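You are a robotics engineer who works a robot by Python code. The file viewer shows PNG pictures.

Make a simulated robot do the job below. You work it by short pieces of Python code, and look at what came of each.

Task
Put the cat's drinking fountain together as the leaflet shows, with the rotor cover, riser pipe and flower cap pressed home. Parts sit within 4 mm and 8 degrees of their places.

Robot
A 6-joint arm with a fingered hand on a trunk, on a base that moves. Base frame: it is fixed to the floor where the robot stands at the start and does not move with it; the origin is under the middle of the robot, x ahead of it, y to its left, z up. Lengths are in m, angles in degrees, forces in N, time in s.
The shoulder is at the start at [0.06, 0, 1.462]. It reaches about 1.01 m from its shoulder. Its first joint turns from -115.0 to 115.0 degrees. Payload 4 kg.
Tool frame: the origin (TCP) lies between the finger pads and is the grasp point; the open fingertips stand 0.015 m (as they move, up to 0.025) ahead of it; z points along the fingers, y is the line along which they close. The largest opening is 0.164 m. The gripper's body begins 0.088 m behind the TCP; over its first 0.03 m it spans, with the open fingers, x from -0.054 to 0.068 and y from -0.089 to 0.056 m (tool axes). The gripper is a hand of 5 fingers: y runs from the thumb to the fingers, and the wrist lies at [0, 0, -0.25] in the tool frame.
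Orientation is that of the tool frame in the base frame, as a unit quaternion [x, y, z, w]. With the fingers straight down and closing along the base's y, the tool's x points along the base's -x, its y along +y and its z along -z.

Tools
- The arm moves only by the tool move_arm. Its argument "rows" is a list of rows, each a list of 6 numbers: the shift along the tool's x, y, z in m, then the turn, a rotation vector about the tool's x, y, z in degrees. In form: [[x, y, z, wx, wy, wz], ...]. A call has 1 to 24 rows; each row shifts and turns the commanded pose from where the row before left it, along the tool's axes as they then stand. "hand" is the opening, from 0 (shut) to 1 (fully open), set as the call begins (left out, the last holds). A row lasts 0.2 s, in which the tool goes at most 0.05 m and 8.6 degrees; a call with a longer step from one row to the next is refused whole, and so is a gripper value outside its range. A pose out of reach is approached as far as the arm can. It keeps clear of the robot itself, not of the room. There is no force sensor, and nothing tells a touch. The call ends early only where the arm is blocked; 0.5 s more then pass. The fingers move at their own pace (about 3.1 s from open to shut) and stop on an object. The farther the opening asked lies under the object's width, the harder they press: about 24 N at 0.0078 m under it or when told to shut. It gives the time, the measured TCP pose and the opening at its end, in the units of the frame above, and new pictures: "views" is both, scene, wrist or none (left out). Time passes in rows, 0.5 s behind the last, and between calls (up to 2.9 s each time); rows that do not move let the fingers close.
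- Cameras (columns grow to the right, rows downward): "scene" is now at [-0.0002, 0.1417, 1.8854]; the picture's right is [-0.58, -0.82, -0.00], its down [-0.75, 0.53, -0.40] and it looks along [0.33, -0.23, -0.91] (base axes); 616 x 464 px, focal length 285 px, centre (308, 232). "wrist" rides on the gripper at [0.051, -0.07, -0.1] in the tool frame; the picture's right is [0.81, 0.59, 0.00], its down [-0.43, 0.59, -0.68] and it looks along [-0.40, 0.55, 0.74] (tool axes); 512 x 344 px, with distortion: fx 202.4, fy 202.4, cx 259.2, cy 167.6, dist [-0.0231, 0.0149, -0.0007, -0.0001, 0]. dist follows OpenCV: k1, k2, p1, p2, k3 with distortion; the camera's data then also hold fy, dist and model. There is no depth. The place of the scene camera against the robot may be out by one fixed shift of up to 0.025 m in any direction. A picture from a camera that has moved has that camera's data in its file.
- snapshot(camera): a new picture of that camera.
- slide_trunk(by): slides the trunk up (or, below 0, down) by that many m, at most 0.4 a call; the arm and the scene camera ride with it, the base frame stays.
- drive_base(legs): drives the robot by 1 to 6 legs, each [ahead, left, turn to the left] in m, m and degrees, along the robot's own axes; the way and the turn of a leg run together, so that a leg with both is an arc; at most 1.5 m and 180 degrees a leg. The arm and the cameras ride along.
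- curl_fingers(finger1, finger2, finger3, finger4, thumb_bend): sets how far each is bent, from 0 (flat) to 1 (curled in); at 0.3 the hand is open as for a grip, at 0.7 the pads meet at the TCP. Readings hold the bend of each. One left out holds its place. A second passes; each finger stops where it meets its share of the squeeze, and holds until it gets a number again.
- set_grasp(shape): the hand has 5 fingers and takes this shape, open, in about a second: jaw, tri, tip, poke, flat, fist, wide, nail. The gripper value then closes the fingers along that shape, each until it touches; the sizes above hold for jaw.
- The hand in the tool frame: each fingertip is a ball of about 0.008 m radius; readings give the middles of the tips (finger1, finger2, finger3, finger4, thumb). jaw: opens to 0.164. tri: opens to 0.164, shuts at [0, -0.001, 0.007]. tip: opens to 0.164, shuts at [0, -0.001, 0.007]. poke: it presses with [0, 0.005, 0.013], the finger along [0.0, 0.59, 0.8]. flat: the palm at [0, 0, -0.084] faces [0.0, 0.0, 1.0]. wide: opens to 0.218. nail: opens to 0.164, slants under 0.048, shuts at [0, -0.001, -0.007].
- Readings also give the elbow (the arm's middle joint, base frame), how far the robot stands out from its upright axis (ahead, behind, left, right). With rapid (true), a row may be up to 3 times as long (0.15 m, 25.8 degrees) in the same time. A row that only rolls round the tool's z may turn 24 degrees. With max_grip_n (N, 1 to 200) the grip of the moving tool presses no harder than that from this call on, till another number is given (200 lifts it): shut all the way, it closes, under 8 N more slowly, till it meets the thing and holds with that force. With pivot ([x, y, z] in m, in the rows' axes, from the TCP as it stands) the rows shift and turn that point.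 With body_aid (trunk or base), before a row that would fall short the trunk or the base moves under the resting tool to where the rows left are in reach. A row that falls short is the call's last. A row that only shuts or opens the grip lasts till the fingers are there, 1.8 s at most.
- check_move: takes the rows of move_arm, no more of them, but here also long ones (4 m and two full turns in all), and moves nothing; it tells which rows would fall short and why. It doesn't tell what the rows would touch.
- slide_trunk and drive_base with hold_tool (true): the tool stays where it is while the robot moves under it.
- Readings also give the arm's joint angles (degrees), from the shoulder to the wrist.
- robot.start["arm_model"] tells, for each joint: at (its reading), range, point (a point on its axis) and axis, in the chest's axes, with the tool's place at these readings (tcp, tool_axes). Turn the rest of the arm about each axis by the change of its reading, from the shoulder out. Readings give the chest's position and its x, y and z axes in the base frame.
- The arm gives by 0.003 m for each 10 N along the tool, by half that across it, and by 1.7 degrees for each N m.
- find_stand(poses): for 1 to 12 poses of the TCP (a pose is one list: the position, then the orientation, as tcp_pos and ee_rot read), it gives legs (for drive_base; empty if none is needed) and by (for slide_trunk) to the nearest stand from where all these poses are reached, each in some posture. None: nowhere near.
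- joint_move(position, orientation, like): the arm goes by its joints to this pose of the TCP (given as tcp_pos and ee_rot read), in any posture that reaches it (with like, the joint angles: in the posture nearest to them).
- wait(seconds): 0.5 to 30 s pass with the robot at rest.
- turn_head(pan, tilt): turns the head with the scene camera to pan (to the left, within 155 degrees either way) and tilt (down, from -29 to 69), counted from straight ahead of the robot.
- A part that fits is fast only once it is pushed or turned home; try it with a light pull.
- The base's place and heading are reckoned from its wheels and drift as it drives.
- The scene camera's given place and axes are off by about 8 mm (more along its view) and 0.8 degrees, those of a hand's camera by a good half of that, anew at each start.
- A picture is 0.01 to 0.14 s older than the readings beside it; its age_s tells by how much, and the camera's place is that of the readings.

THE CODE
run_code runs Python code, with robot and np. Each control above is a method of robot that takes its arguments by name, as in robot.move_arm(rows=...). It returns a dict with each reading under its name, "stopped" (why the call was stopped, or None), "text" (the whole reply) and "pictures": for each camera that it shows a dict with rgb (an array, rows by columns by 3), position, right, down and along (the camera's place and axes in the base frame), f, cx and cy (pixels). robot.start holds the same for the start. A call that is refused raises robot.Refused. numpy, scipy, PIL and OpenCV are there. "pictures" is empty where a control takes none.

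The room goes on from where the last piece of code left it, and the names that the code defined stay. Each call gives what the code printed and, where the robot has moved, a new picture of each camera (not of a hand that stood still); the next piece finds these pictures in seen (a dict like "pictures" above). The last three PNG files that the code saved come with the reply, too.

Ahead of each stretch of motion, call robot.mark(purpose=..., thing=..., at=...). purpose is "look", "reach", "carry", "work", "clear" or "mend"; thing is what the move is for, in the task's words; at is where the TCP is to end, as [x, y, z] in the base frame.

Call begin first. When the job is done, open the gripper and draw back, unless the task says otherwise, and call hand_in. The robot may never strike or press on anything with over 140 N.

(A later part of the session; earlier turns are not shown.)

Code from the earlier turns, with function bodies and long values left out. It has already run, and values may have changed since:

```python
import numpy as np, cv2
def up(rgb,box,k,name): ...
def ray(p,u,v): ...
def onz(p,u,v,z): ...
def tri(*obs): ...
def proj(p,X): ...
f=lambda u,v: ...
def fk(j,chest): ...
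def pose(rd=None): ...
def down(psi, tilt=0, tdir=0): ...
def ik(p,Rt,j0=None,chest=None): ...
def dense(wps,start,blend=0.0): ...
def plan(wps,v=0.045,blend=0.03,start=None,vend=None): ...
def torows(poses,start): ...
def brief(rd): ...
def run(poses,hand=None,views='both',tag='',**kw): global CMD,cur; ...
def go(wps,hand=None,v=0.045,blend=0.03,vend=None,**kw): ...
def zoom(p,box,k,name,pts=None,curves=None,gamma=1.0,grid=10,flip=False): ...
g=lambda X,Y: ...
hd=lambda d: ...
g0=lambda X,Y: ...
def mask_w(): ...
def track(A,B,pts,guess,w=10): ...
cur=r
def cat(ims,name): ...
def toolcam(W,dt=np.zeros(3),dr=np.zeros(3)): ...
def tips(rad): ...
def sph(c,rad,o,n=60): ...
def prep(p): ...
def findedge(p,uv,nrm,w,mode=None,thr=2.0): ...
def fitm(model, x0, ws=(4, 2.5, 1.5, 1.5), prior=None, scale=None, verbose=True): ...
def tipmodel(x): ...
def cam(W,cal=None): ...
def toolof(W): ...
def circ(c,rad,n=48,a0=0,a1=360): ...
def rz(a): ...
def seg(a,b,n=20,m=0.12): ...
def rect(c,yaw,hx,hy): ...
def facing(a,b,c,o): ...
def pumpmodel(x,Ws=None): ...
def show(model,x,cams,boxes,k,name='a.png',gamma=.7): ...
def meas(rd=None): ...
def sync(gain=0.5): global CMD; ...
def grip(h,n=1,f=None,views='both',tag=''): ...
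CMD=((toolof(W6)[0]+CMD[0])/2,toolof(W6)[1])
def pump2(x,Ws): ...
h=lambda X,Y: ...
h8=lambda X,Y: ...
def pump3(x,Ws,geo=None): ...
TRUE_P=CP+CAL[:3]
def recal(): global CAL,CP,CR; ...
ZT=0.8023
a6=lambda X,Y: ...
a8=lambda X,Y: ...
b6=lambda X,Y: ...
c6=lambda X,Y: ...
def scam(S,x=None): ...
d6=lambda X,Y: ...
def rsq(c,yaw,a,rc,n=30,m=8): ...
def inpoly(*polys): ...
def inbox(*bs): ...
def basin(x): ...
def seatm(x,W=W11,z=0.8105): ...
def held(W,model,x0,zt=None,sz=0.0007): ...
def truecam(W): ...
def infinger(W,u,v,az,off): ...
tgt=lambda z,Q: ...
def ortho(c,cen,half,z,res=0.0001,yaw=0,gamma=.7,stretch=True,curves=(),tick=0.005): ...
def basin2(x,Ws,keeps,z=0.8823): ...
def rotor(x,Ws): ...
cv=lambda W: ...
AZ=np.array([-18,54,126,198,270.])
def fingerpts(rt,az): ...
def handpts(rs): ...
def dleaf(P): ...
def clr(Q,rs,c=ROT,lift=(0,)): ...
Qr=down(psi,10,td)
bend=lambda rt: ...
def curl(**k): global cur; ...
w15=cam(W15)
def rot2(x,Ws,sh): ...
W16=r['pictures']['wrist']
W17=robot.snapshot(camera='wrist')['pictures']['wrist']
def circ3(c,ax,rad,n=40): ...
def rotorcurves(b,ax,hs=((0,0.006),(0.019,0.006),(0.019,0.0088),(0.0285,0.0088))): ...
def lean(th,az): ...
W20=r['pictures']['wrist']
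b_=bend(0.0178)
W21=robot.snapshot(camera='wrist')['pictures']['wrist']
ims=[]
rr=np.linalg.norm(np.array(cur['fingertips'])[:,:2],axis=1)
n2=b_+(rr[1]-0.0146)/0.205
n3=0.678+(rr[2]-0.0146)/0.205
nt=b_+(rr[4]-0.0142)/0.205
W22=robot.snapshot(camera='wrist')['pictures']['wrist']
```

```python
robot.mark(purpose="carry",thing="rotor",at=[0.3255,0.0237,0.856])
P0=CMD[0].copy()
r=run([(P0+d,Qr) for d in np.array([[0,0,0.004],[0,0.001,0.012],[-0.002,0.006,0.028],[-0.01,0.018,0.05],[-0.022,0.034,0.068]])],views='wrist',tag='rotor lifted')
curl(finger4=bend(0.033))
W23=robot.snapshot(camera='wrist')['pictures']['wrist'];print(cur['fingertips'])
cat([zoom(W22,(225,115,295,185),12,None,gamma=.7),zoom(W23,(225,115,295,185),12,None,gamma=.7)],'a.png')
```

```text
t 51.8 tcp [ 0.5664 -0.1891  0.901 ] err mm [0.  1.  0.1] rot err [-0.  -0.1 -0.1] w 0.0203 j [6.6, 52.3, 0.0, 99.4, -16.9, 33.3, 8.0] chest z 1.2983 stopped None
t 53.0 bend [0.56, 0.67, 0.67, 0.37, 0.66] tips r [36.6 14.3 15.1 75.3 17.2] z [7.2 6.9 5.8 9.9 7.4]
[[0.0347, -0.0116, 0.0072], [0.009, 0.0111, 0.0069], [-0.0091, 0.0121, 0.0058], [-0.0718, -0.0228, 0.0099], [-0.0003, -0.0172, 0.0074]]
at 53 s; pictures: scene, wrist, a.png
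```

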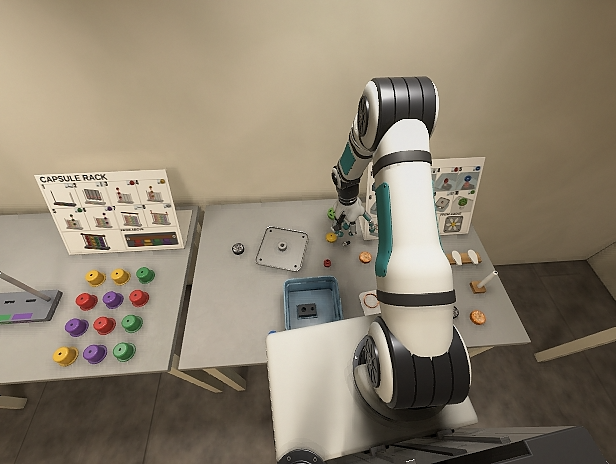

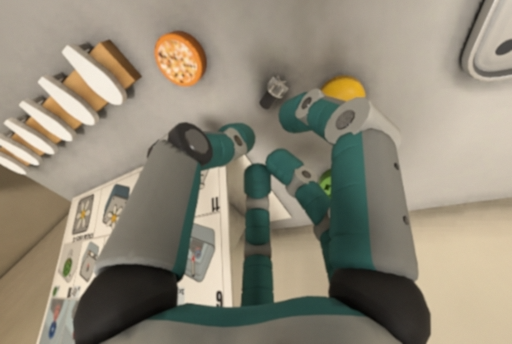

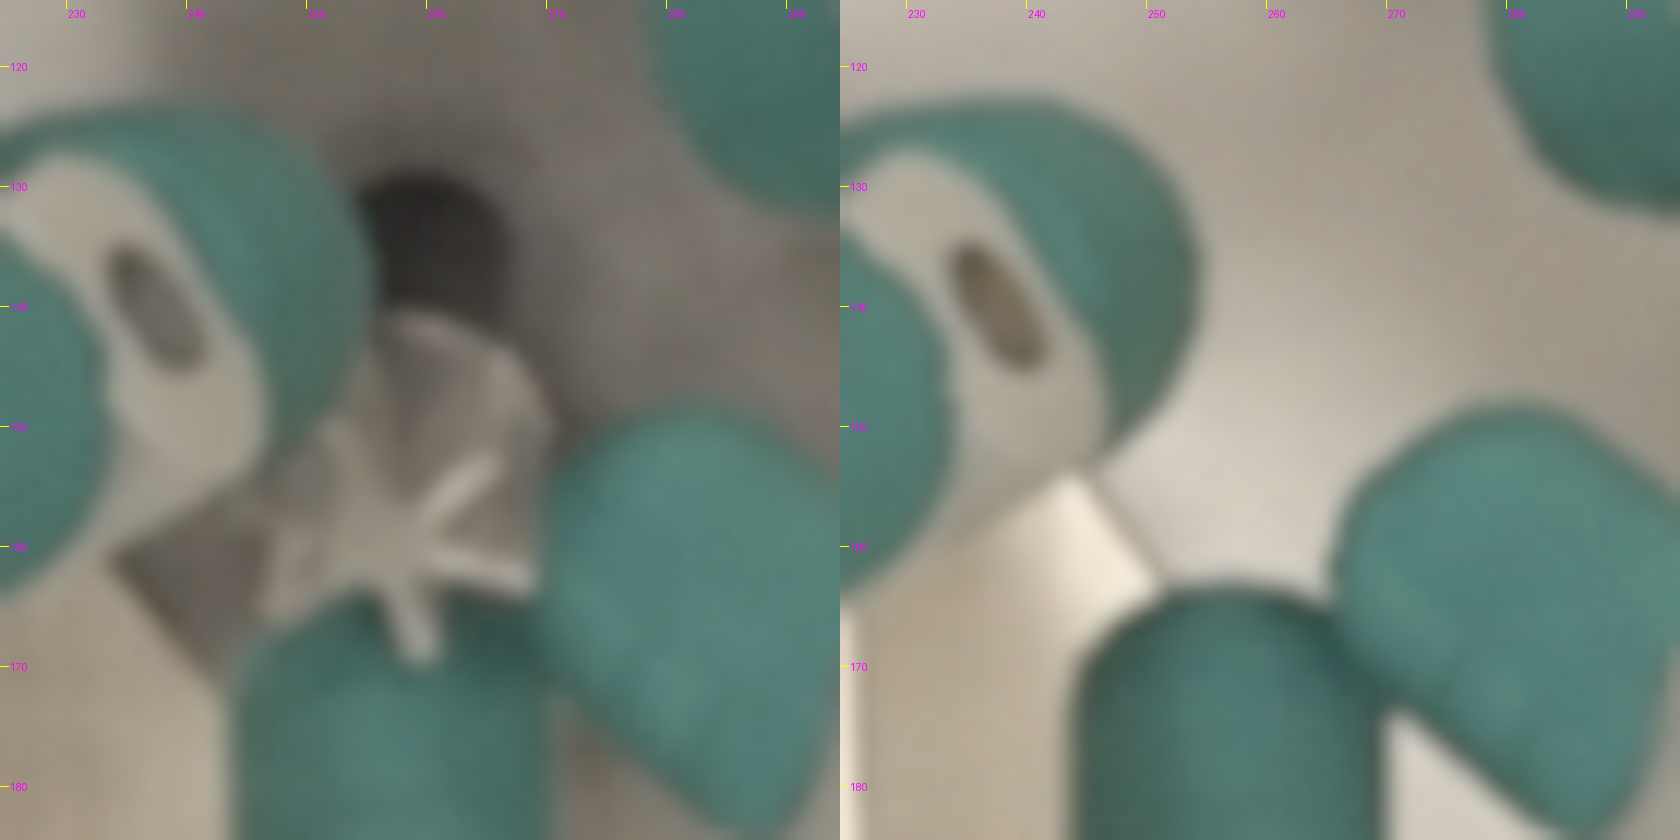

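```python
Wl=r['pictures']['wrist'];print(r['fingertips'],r['bend'])
w23=cam(W23)
a=onz(w23,266,102,ZT+0.006);b=onz(w23,280,80,ZT+0.009);print(a,b,hd(b-a),np.linalg.norm(b-a))
cat([zoom(Wl,(225,60,305,185),7,None,gamma=.7),zoom(W23,(245,60,305,120),12,None,gamma=.7),ortho(w23,(a+b)/2,0.03,ZT+0.0075,res=0.0001)],'a.png')
```

```text
[[0.0347, -0.0116, 0.0072], [0.0083, 0.0102, 0.0057], [-0.0091, 0.0121, 0.0058], [-0.0849, -0.028, 0.0064], [0.0001, -0.0167, 0.0077]] [0.56, 0.68, 0.67, 0.3, 0.67]
[ 0.5624 -0.1951  0.8083] [ 0.5513 -0.1715  0.8113] 115.18854091288264 0.026338124945800106
at 53 s; pictures: a.png
```

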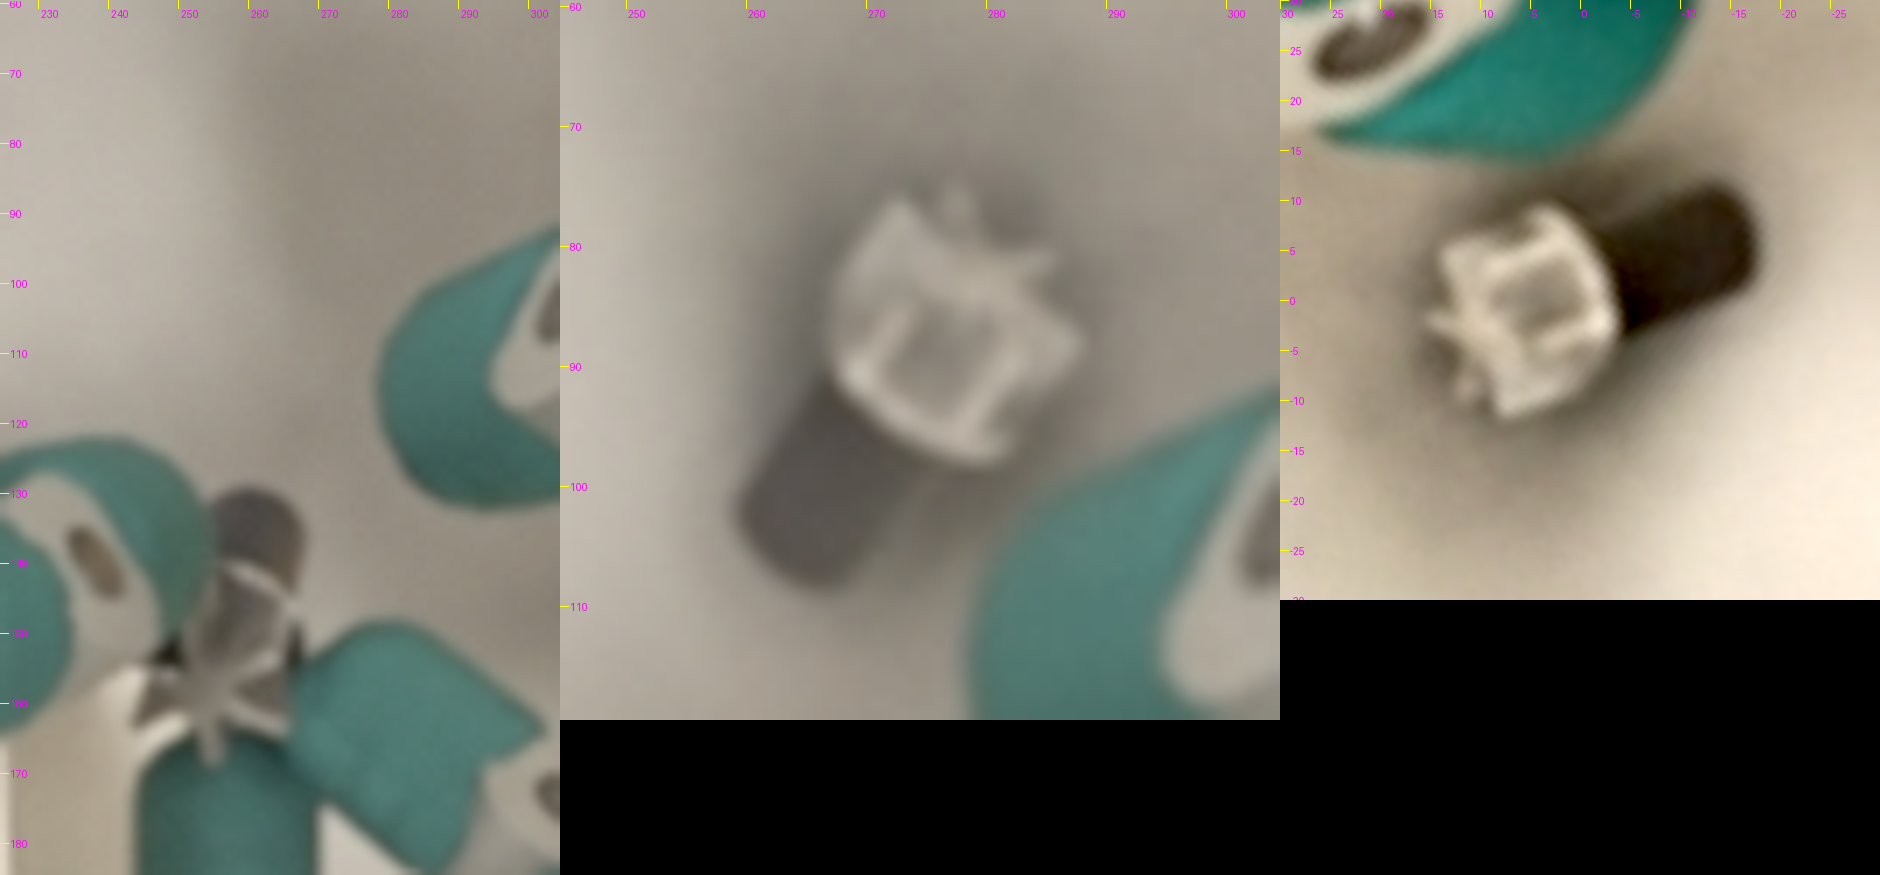

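```python
def cyl_sil(c,a,b,rad,n=14):
    ax=(b-a)/np.linalg.norm(b-a);out=[]
    for sg in(1,-1):
        P=[]
        for t in np.linspace(0,1,n):
            m=a+(b-a)*t;v=c['position']-m;v=v-ax*(v@ax);L=np.linalg.norm(v);v/=L;u=np.cross(ax,v)
            P.append(m+rad*(rad/L*v+sg*np.sqrt(1-(rad/L)**2)*u))
        out.append(np.array(P))
    return out
def arc3(c,cen,ax,rad,half=70,n=20,away=False):
    v=c['position']-cen;v=v-ax*(v@ax);v/=np.linalg.norm(v);v=-v if away else v;u=np.cross(ax,v);t=np.radians(np.linspace(-half,half,n))
    return cen+rad*(np.outer(np.cos(t),v)+np.outer(np.sin(t),u))
def rotor_m(b,ax,cs):
    out=[]
    for c in cs:
        out+=[(c,P,None,None) for P in cyl_sil(c,b+0.001*ax,b+0.013*ax,0.006)]
        top=(c['position']-b)@ax>0
        out.append((c,arc3(c,b,ax,0.006,away=not top),None,None))
        out.append((c,arc3(c,b+0.019*ax,ax,0.0088,45,away=not top),None,None))
    return out
lie=lambda x,cs:rotor_m(np.array([x[0],x[1],ZT+0.006]),lean(81.5,x[2]),cs)
xl=fitm(lambda x:lie(x,[w23]),[0.5635,-0.1975,114],ws=(3,2,1.5))
show(lambda x:lie(x,[w23]),xl,(W23,),((245,60,305,120),),12)
def lygrasp(xl,h0=0.0140):
    u=np.array([np.cos(np.radians(xl[2])),np.sin(np.radians(xl[2])),0]);Q=down(xl[2]+90-360,15,xl[2]-180)
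    return np.r_[xl[:2],ZT+h0]+u*0.0208-Q.apply([0,0,0.007]),Q
tg,Qg=lygrasp(xl);print(tg,ik(tg,Qg,[10,60,0,90,0,30,50]),hd(Qg.apply([0,-1,0])))
robot.mark(purpose="mend",thing="rotor",at=[float(x) for x in tg])
sync(0.4)
r=go([(tg+[0,0,0.06],Qg),(tg+[0,0,0.035],Qg)],hand=0.19,blend=0.015,tag='rotor lying hover',max_grip_n=8)
W24=r['pictures']['wrist'];w24=cam(W24);print(r['fingertips'])
xl2=fitm(lambda x:lie(x,[w24]),xl,ws=(3,2,1.5))
show(lambda x:lie(x,[w24]),xl2,(W24,),((215,85,305,175),),10,'b.png')
```

```text
fit [  0.5632  -0.1982 112.2305] n 67 med res px 0.16
[ 0.5547 -0.1773  0.8231] (array([  3.3,  59.4,   0. , 105.3, -58. ,  15.9, 120.6]), 0.0) 112.23053871419921
t 55.7 tcp [ 0.5551 -0.1771  0.8574] err mm [ 0.4  0.2 -0.7] rot err [-0.2  0.   0.2] w 0.0307 j [3.1, 54.3, 0.0, 108.1, -52.0, 17.4, 114.4] chest z 1.2984 stopped None
[[0.0226, -0.0059, 0.0064], [0.0135, 0.019, 0.0075], [-0.014, 0.0187, 0.0063], [-0.0231, -0.0076, 0.0072], [-0.0001, -0.0231, 0.0071]]
fit [  0.563   -0.1991 106.7775] n 65 med res px 0.4
at 56 s; pictures: scene, wrist, a.png, b.png
```

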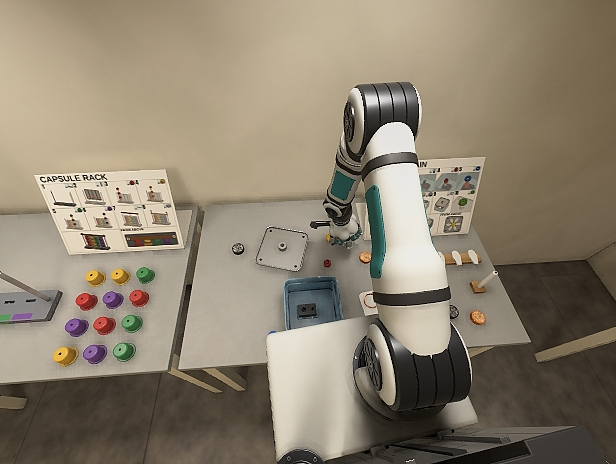

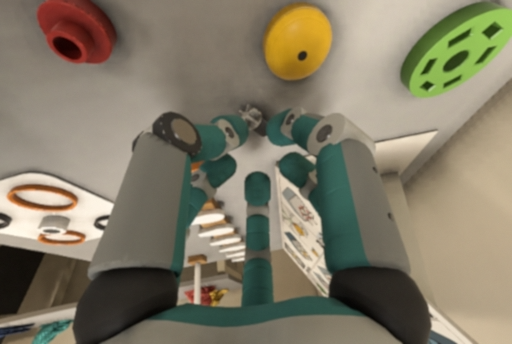

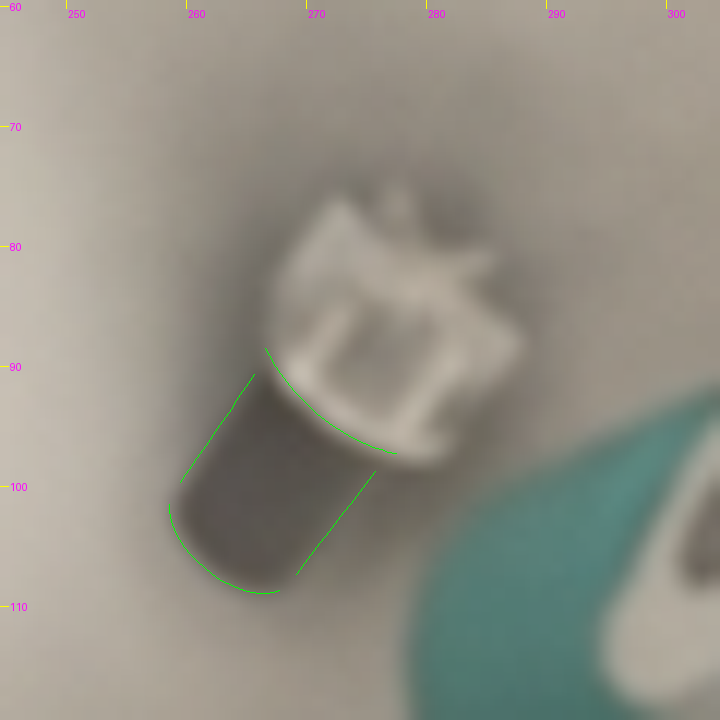

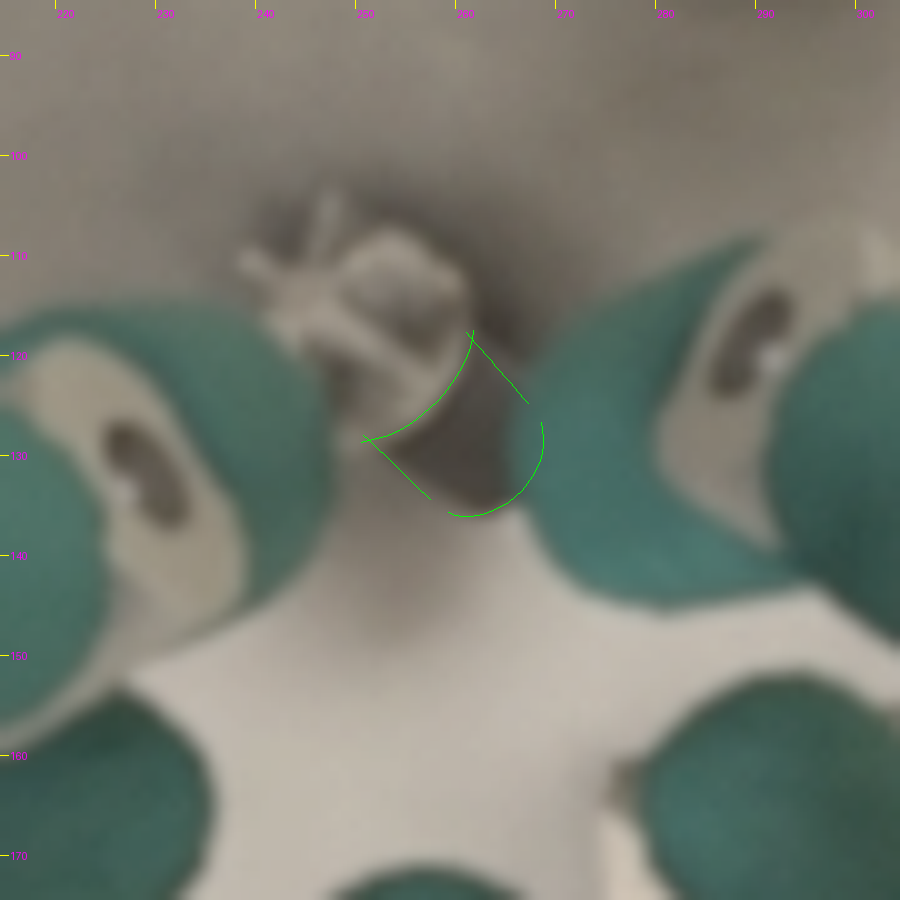

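```python
tp=tri((w23,278.3,82.5),(w24,245.5,113.7));print(tp,onz(w24,245.5,113.7,ZT+0.0102),onz(w23,278.3,82.5,ZT+0.0102))
top=(onz(w24,245.5,113.7,ZT+0.0102)+onz(w23,278.3,82.5,ZT+0.0102))/2;foot=np.r_[(xl[:2]+xl2[:2])/2,ZT+0.006]
print(hd(top-foot),np.linalg.norm(top-foot))
u=(top-foot)*[1,1,0];u/=np.linalg.norm(u);xl3=np.r_[(top-u*0.0282)[:2],hd(u)]
tg,Qg=lygrasp(xl3,0.0145);bias=toolof(W24)[0]-CMD[0];print(bias);tg=tg-bias*[0.6,0.6,0.3]
r=go([(tg+[0,0,0.015],Qg),(tg,Qg)],v=0.015,vend=0.004,blend=0.005,views='wrist',tag='rotor lying down')
W25=r['pictures']['wrist'];p,Q=toolof(W25);print('tips z over table',np.round((p+Q.apply(r['fingertips']))[:,2]-ZT,4))
print('top in tool',Q.inv().apply(top-p))
zoom(W25,(215,105,305,195),10,'a.png',gamma=.6,pts=proj(cam(W25),[top,foot]))
```

```text
(array([ 0.5533, -0.1748,  0.8096]), [0.0006, 0.0006]) [ 0.554  -0.1728  0.8125] [ 0.552  -0.1736  0.8125]
111.6345089741272 0.02769182090372755
[0.0003 0.0002 0.0005]
t 57.2 tcp [ 0.5547 -0.1782  0.822 ] err mm [-0.2  0.3 -1.4] rot err [-0.2  0.2  0.2] w 0.0307 j [3.2, 59.6, 0.0, 104.9, -57.6, 16.3, 120.5] chest z 1.2983 stopped None
tips z over table [0.0127 0.0182 0.0193 0.0116 0.0076]
top in tool [ 0.0016 -0.0086  0.0083]
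at 57 s; pictures: scene, wrist, a.png
```

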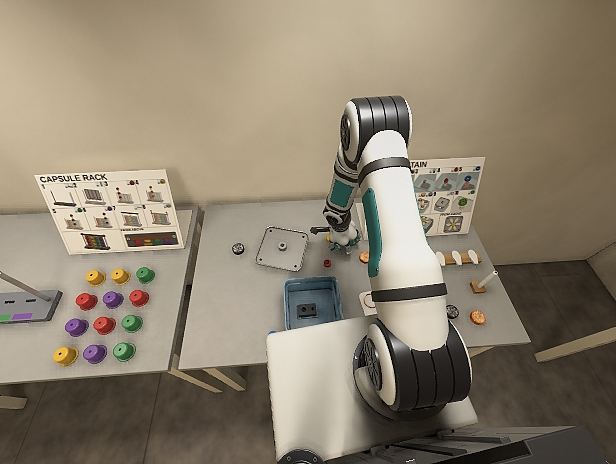

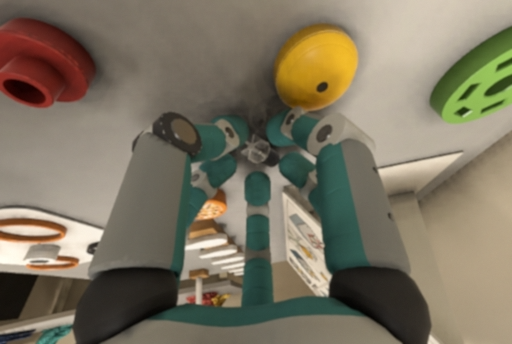

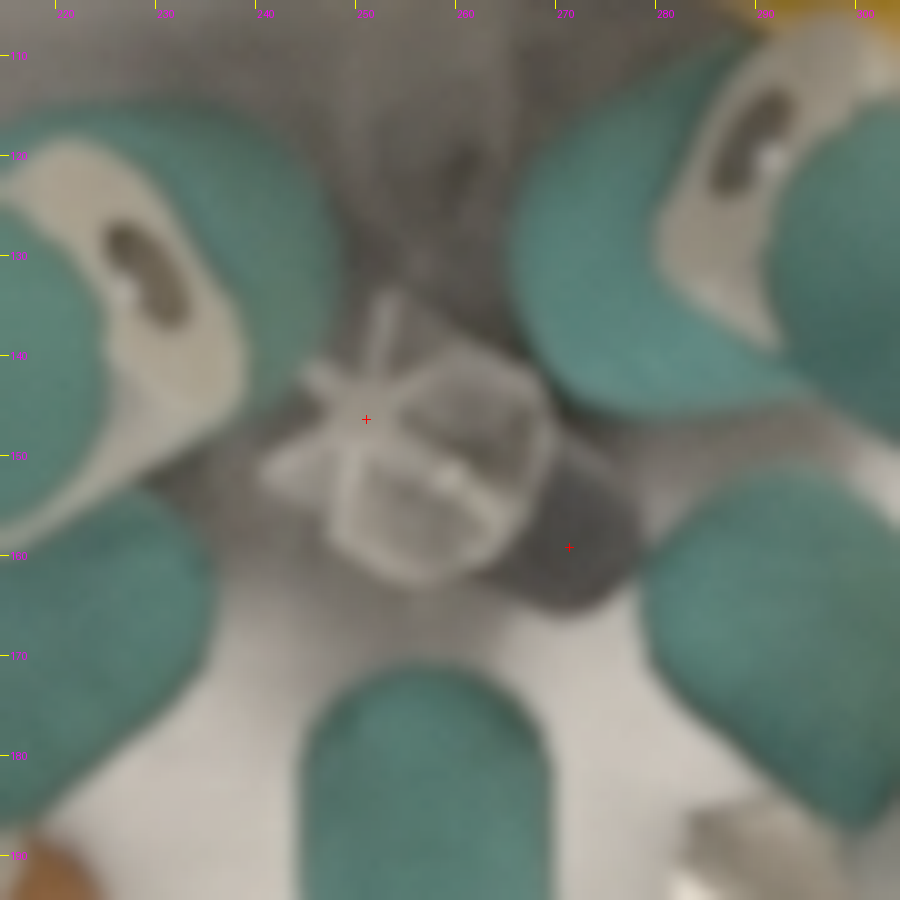

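```python
r=grip(0.04,f=8,views='wrist',tag='rotor lying grip');W26=r['pictures']['wrist'];print(r['fingertips'])
r=run([(CMD[0]+[0,0,z],Qg) for z in(0.003,0.009,0.018,0.026)],views='wrist',tag='rotor lying lift');W27=r['pictures']['wrist'];print(r['fingertips'])
cat([zoom(W26,(220,110,300,190),10,None,gamma=.6),zoom(W27,(220,110,300,190),10,None,gamma=.6)],'a.png')
```

```text
t 58.5 tcp [ 0.5545 -0.1779  0.8245] err mm [-0.4  0.6  1.1] rot err [-0.3  0.   0.3] w 0.0133 j [3.2, 59.5, 0.0, 105.0, -57.7, 16.4, 120.7] chest z 1.2984 stopped None
bend [0.69, 0.68, 0.7, 0.69, 0.67] tips r [12.1 13.4 11.9 12.4 12.2] z [5.1 5.1 3.9 4.7 5.2]
[[0.0118, -0.0028, 0.0051], [0.0085, 0.0103, 0.0051], [-0.0071, 0.0095, 0.0039], [-0.0121, -0.0029, 0.0047], [0.0001, -0.0122, 0.0052]]
t 59.7 tcp [ 0.5551 -0.1777  0.8502] err mm [0.2 0.8 0.8] rot err [-0.3  0.2  0.3] w 0.0126 j [3.1, 55.6, 0.0, 107.3, -53.0, 17.3, 115.9] chest z 1.2983 stopped None
[[0.011, -0.0027, 0.0063], [0.0072, 0.0094, 0.0053], [-0.0059, 0.008, 0.0039], [-0.0118, -0.0031, 0.0062], [0.0005, -0.0108, 0.0049]]
at 60 s; pictures: scene, wrist, a.png
```

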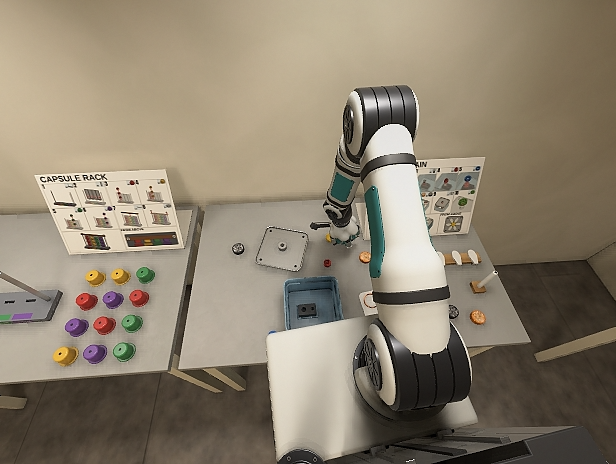

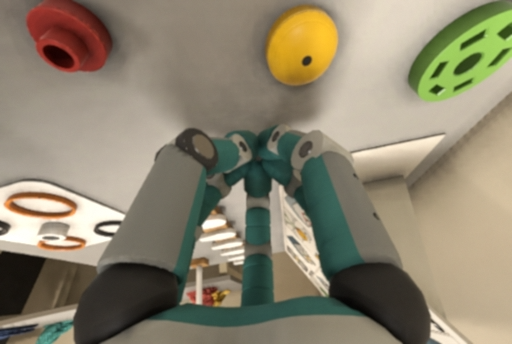

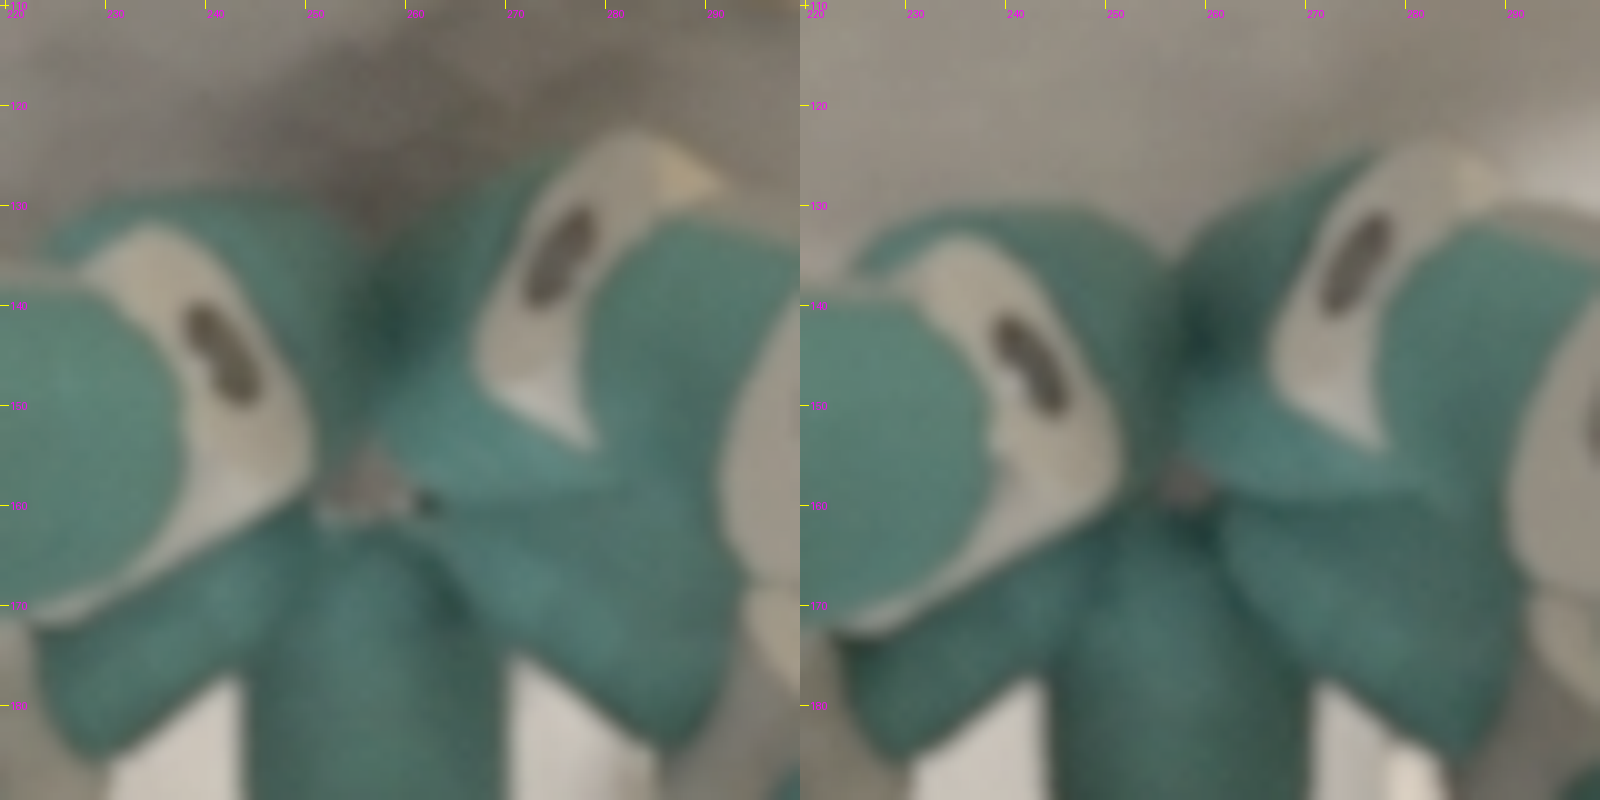

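```python
zoom(r['pictures']['scene'],(315,215,375,270),14,'b.png',gamma=.8,pts=proj(scam(r['pictures']['scene']),[top,foot]))
curl(finger1=bend(0.024),finger2=bend(0.035),finger3=bend(0.035),finger4=bend(0.024),thumb_bend=bend(0.024))
W28=robot.snapshot(camera='wrist')['pictures']['wrist'];w28=cam(W28)
zoom(W28,(215,85,305,175),10,'a.png',gamma=.6,pts=proj(w28,[top,foot]))
```

```text
Traceback (most recent call last):
  File "code55", line 2, in <module>
    zoom(r['pictures']['scene'],(315,215,375,270),14,'b.png',gamma=.8,pts=proj(scam(r['pictures']['scene']),[top,foot]))
         ~~~~~~~~~~~~~^^^^^^^^^
KeyError: 'scene'
at 60 s; pictures: none, as the robot has not moved
```

```python
Sx=robot.snapshot(camera='scene')['pictures']['scene']
zoom(Sx,(315,215,375,270),10,'b.png',gamma=.8,pts=proj(scam(Sx),[top,foot]))
curl(finger1=bend(0.024),finger2=bend(0.035),finger3=bend(0.035),finger4=bend(0.024),thumb_bend=bend(0.024))
W28=robot.snapshot(camera='wrist')['pictures']['wrist'];w28=cam(W28)
zoom(W28,(215,85,305,175),10,'a.png',gamma=.6,pts=proj(w28,[top,foot]))
```

```text
t 61.0 bend [0.66, 0.66, 0.67, 0.65, 0.63] tips r [17.8 19.  17.3 19.  24.1] z [5.8 4.1 3.5 5.5 6.8]
at 61 s; pictures: scene, wrist, b.png, a.png
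```

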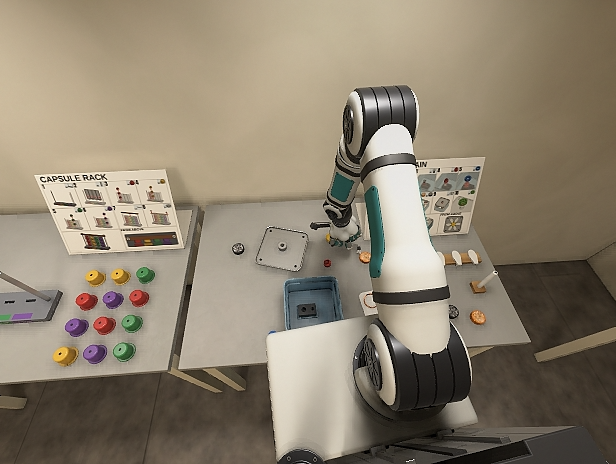

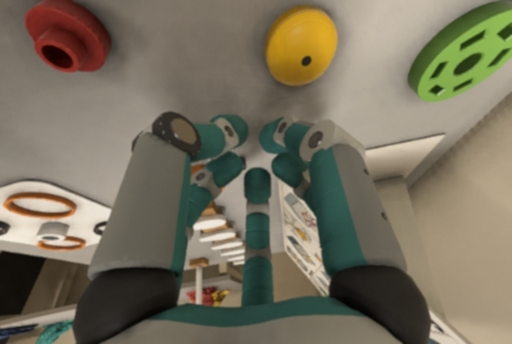

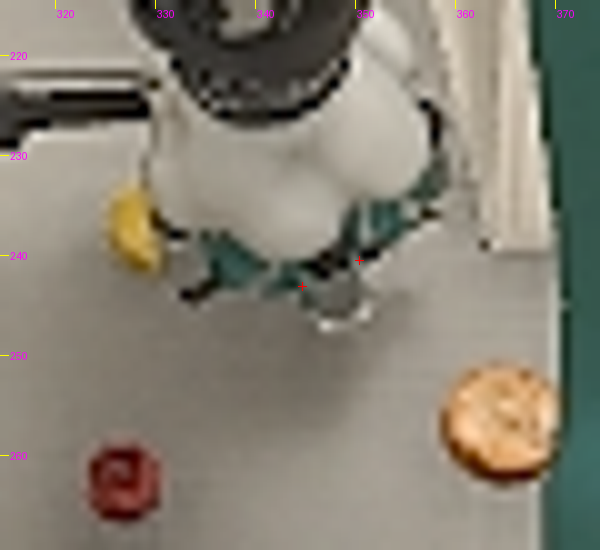

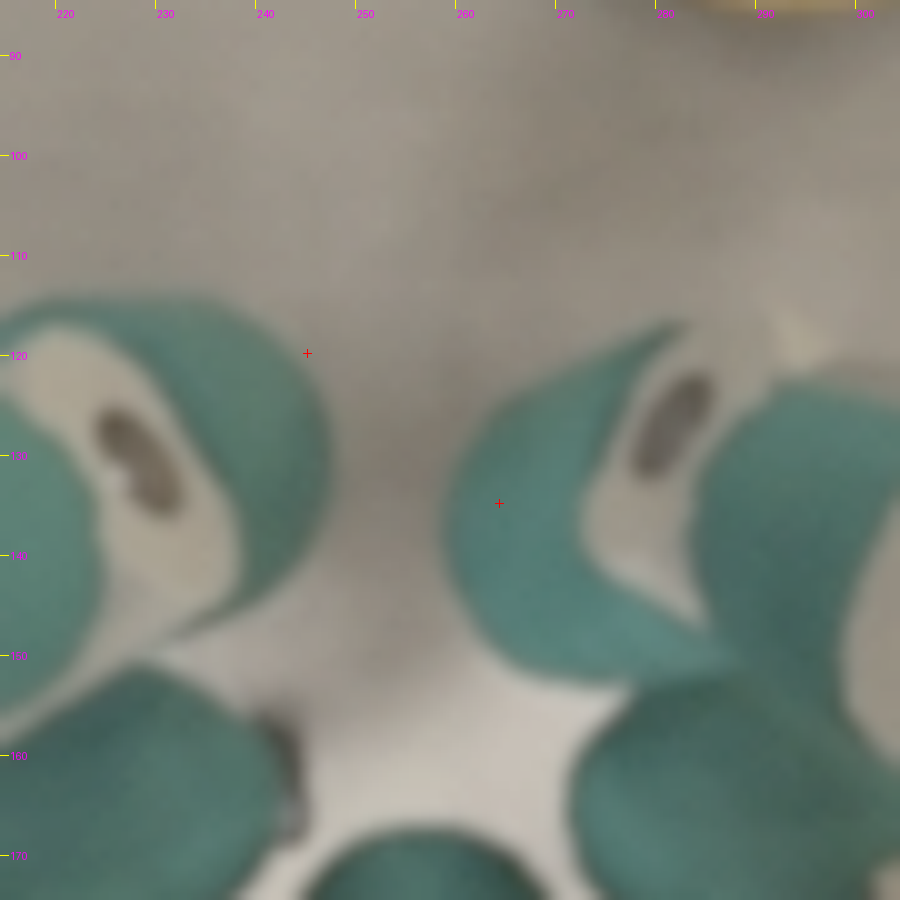

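```python
g_=onz(w28,238,163,ZT+0.006);print(g_,onz(scam(Sx),348,245,ZT+0.007))
Qv=down(-157.8)
r=go([(np.r_[g_[:2]+[0,0.01],0.875],Qv)],hand=0.33,tag='rotor look',max_grip_n=15)
W29=r['pictures']['wrist'];w29=cam(W29);print(r['fingertips'])
zoom(W29,(205,70,315,180),9,'a.png',gamma=.7)
```

```text
[ 0.5302 -0.2266  0.8083] [ 0.5447 -0.1839  0.8093]
t 62.8 tcp [ 0.53   -0.2159  0.8742] err mm [-0.2  0.7 -0.8] rot err [-0.1  0.4  0.2] w 0.0535 j [14.7, 51.8, 0.0, 106.7, -0.5, 21.8, 53.3] chest z 1.2983 stopped None
[[0.0325, -0.0108, 0.006], [0.0202, 0.0278, 0.0053], [-0.0204, 0.0281, 0.006], [-0.0333, -0.011, 0.0067], [-0.0001, -0.0349, 0.0073]]
at 63 s; pictures: scene, wrist, a.png
```

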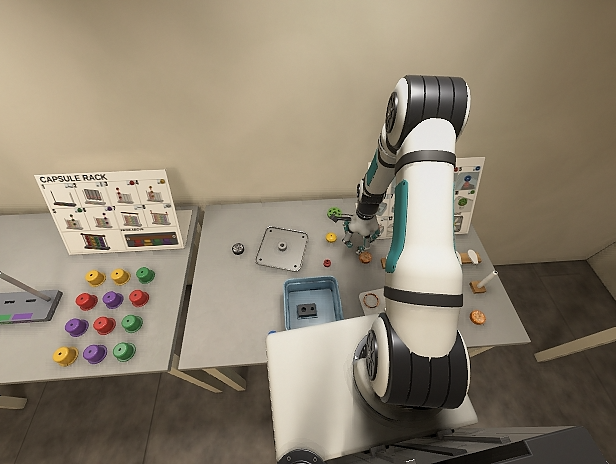

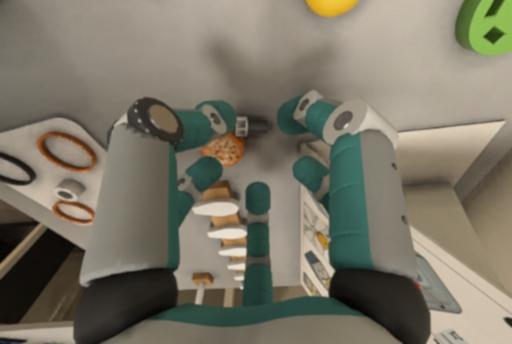

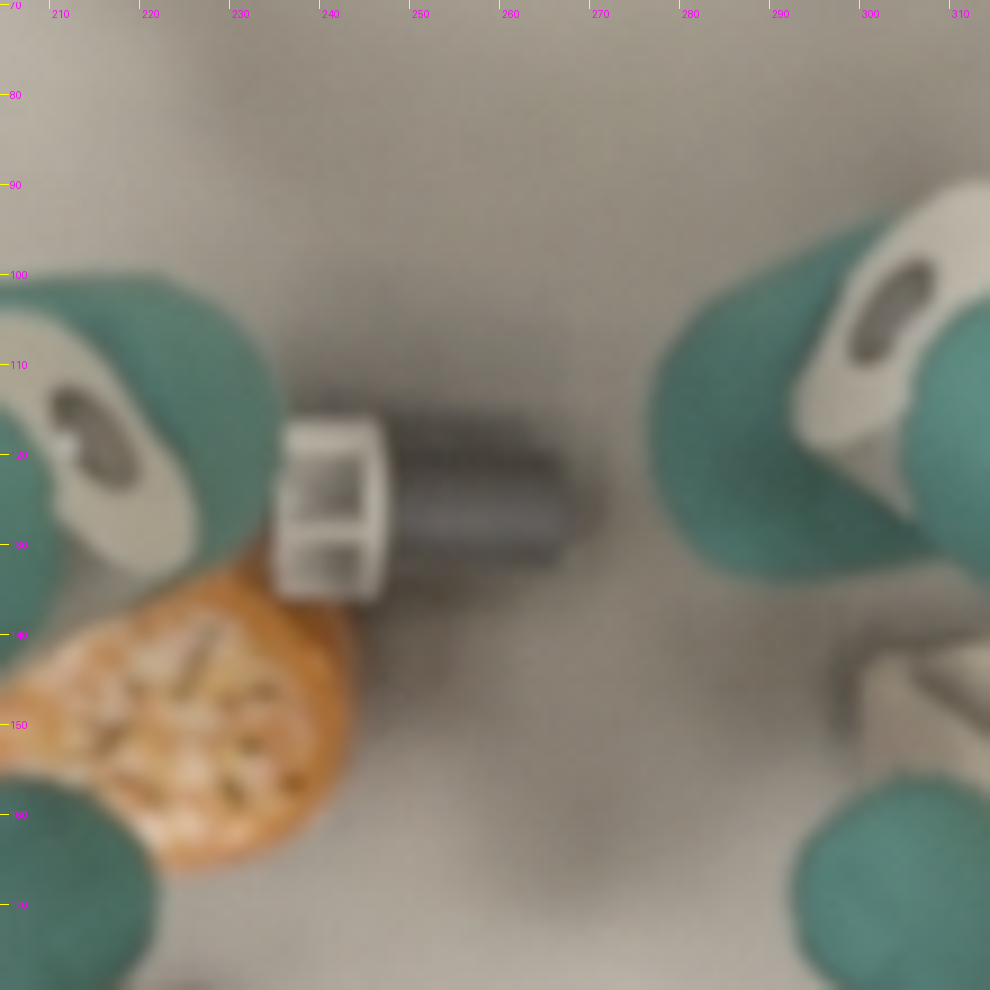

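```python
ft=onz(w29,266.5,126,ZT+0.006);tp=onz(w29,235.5,126,ZT+0.0102);print(ft,tp,hd(tp-ft),np.linalg.norm(tp-ft))
xl=fitm(lambda x:lie(x,[w29]),[ft[0],ft[1],hd(tp-ft)],ws=(2,1.5))
def cylm(x,cs,keeps=None,zb=None,bot=True):
    # upright cylinder: centre x,y, top z, radius
    out=[]
    for i,c in enumerate(cs):
        k=None if keeps is None else keeps[i];a=hd(c['position']-[x[0],x[1],0])
        out.append((c,circ([x[0],x[1],x[2]],x[3],60),None,k))
        if bot: out.append((c,circ([x[0],x[1],ZT if zb is None else zb],x[3],24,a-60,a+60),None,k))
    return out
g_=onz(w23,179,61,ZT+0.013);print(g_)
xo=fitm(lambda x:cylm(x,[w15,w23]),[g_[0],g_[1],ZT+0.013,0.019],ws=(4,3,2,1.5))
cv=[circ(xo[:3],xo[3])]
cat([zoom(W23,(145,20,220,95),8,None,curves=[proj(c,P) for c,P,_,_ in cylm(xo,[w23])]),zoom(W29,(195,100,290,175),8,None,curves=[proj(w29,cv[0])]+[proj(c,P) for c,P,_,_ in lie(xl,[w29])])],'a.png')
u=np.array([np.cos(np.radians(xl[2])),np.sin(np.radians(xl[2]))]);n=np.array([-u[1],u[0]]);d=xo[:2]-xl[:2];print('pod axial, lateral',d@u,d@n)
```

```text
[ 0.5351 -0.2289  0.8083] [ 0.5079 -0.2196  0.8125] 161.09600067521706 0.029049975568118974
fit [  0.5349  -0.229  159.5756] n 60 med res px 0.1
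[ 0.4876 -0.2366  0.8153]
fit [ 0.4876 -0.2377  0.8155  0.0211] n 147 med res px 0.16
pod axial, lateral 0.04128489846481258 0.024679228152215522
at 63 s; pictures: a.png
```

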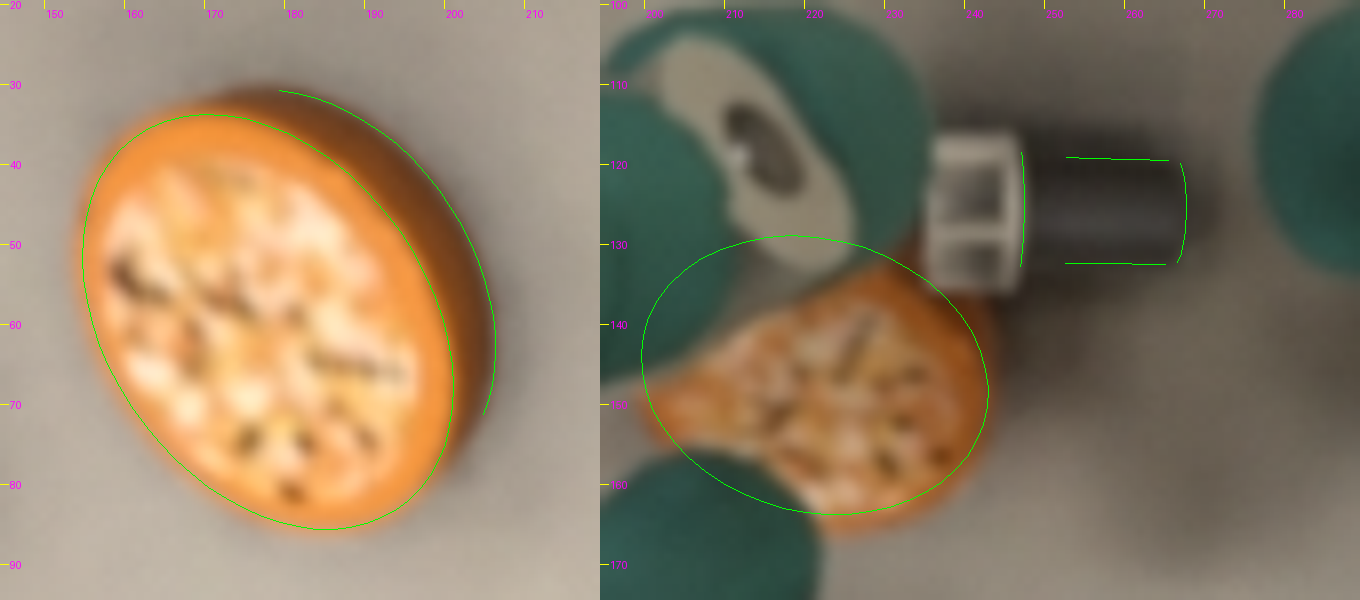

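```python
print('rest',onz(w15,126.5,48.5,ZT),onz(w15,88,3,ZT),onz(w15,118,52,ZT+0.012))
u=np.array([np.cos(np.radians(xl[2])),np.sin(np.radians(xl[2])),0]);Qg=down(xl[2]+90-360)
tg=np.r_[xl[:2],ZT+0.009+0.007]+u*0.0308
rs=[0.05,0.031,0.031,0.062,0.045];P,Rr=handpts(rs);X=tg+Qg.apply(P)
tp=tg+Qg.apply(np.stack([rs*np.cos(np.radians(AZ)),rs*np.sin(np.radians(AZ)),np.full(5,.007)],1));print(tp,np.linalg.norm(tp[:,:2]-xo[:2],axis=1)-0.029,'leaf',(dleaf(X)-Rr).min())
robot.mark(purpose="mend",thing="rotor",at=[float(x) for x in tg])
curl(finger1=bend(rs[0]),finger2=bend(rs[1]),finger3=bend(rs[2]),finger4=bend(rs[3]),thumb_bend=bend(rs[4]))
bias=toolof(W29)[0]-CMD[0];print(bias);tg=tg-bias*[0.6,0.6,0.3]
r=go([(tg+[0,0,0.04],Qg),(tg+[0,0,0.017],Qg)],v=0.03,blend=0.01,views='wrist',tag='rotor pinch hover',max_grip_n=10)
W30=r['pictures']['wrist'];w30=cam(W30);print(r['fingertips'])
xl2=fitm(lambda x:lie(x,[w30]),xl,ws=(3,2,1.5))
show(lambda x:lie(x,[w30]),xl2,(W30,),((215,105,315,205),),9)
```

```text
rest [ 0.4715 -0.2935  0.8023] [ 0.4344 -0.2893  0.8023] [ 0.4716 -0.2936  0.8143]
[[ 0.5082 -0.1683  0.8113]
 [ 0.5359 -0.2099  0.8113]
 [ 0.5232 -0.2441  0.8113]
 [ 0.4675 -0.2668  0.8113]
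 [ 0.4639 -0.2026  0.8113]] [0.0434 0.0267 0.0071 0.0064 0.0134] leaf 0.028924378263708514
t 64.1 bend [0.49, 0.58, 0.58, 0.46, 0.52] tips r [50.6 32.7 32.8 58.3 44.9] z [6.  5.4 5.7 6.4 6.6]
[-0.0004  0.0005 -0.0002]
t 67.0 tcp [ 0.5065 -0.218   0.8348] err mm [ 0.2  0.6 -0.5] rot err [-0.1 -0.1 -0.2] w 0.0412 j [15.8, 56.1, 0.0, 108.1, -0.4, 15.8, 5.1] chest z 1.2984 stopped None
[[0.0481, -0.0158, 0.006], [0.0191, 0.0266, 0.0054], [-0.0194, 0.0265, 0.0057], [-0.06, -0.0191, 0.0065], [0.0, -0.0449, 0.0066]]
fit [  0.5337  -0.2259 168.2935] n 58 med res px 0.29
at 67 s; pictures: scene, wrist, a.png
```

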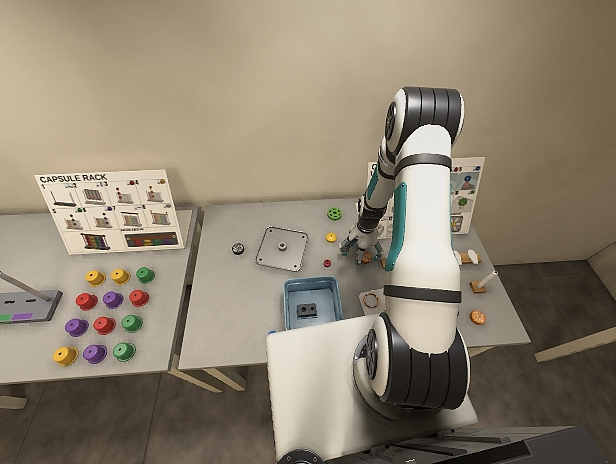

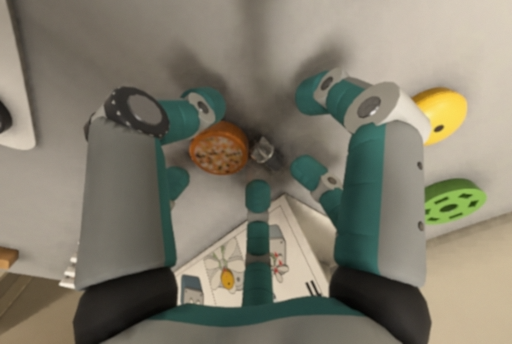

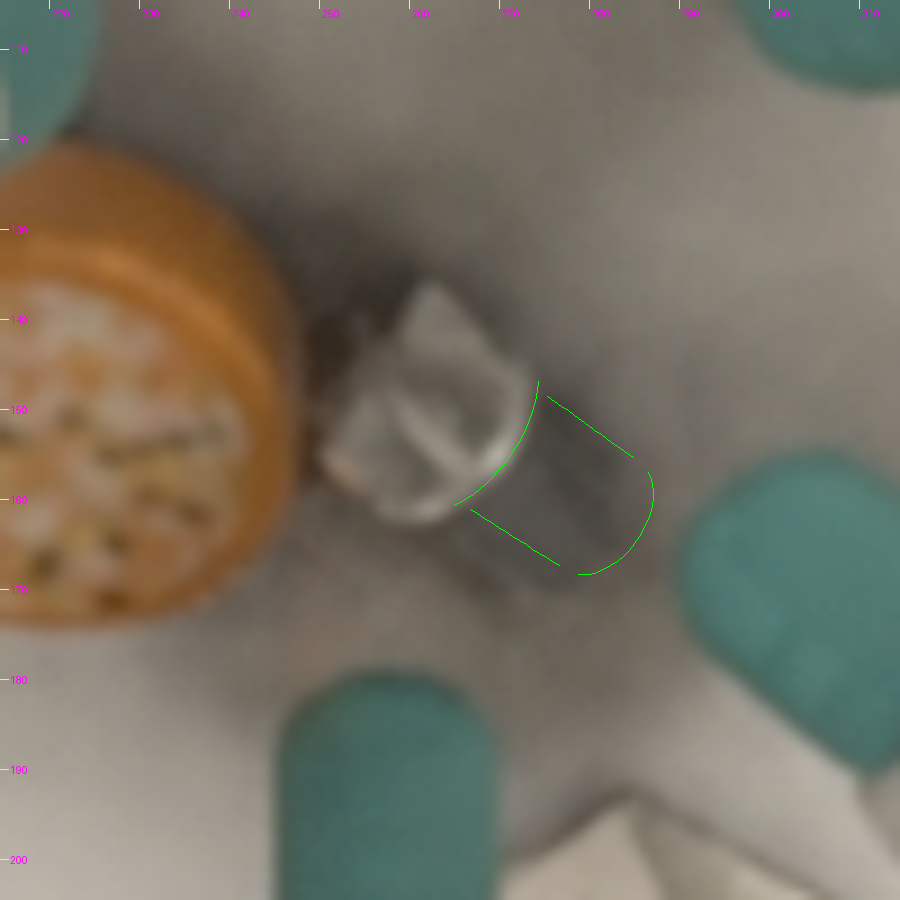

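```python
bias=toolof(W30)[0]-CMD[0];print(bias)
r=go([(CMD[0]+[0,0,-0.0183],Qg)],v=0.01,vend=0.004,views='wrist',tag='rotor pinch down')
W31=r['pictures']['wrist'];p,Q=toolof(W31);print('tips over table',np.round((p+Q.apply(r['fingertips']))[:,2]-ZT,4))
b0=np.r_[xl[:2],ZT+0.006];ax0=lean(81.5,xl[2])
ims=[zoom(W31,(230,130,320,210),9,None,gamma=.55,curves=[proj(cam(W31),C) for C in rotorcurves(b0,ax0)])]
curl(finger2=bend(0.0175),finger3=bend(0.0175))
W32=robot.snapshot(camera='wrist')['pictures']['wrist'];print(cur['fingertips'])
ims.append(zoom(W32,(230,130,320,210),9,None,gamma=.55));cat(ims,'a.png')
```

```text
[-0.001  -0.0003 -0.0004]
t 68.1 tcp [ 0.5062 -0.2166  0.8147] err mm [-0.1  2.  -2.3] rot err [0.  0.2 0.3] w 0.0412 j [15.7, 59.0, 0.0, 106.3, -0.5, 14.7, 4.8] chest z 1.2984 stopped None
tips over table [0.0074 0.008  0.0079 0.0074 0.007 ]
t 69.4 bend [0.49, 0.6, 0.62, 0.43, 0.52] tips r [50.6 27.  25.1 63.  44.9] z [6.  6.2 7.3 6.5 6.6]
[[0.0481, -0.0158, 0.006], [0.016, 0.0217, 0.0062], [-0.016, 0.0194, 0.0073], [-0.06, -0.0191, 0.0065], [0.0, -0.0449, 0.0066]]
at 69 s; pictures: scene, wrist, a.png
```

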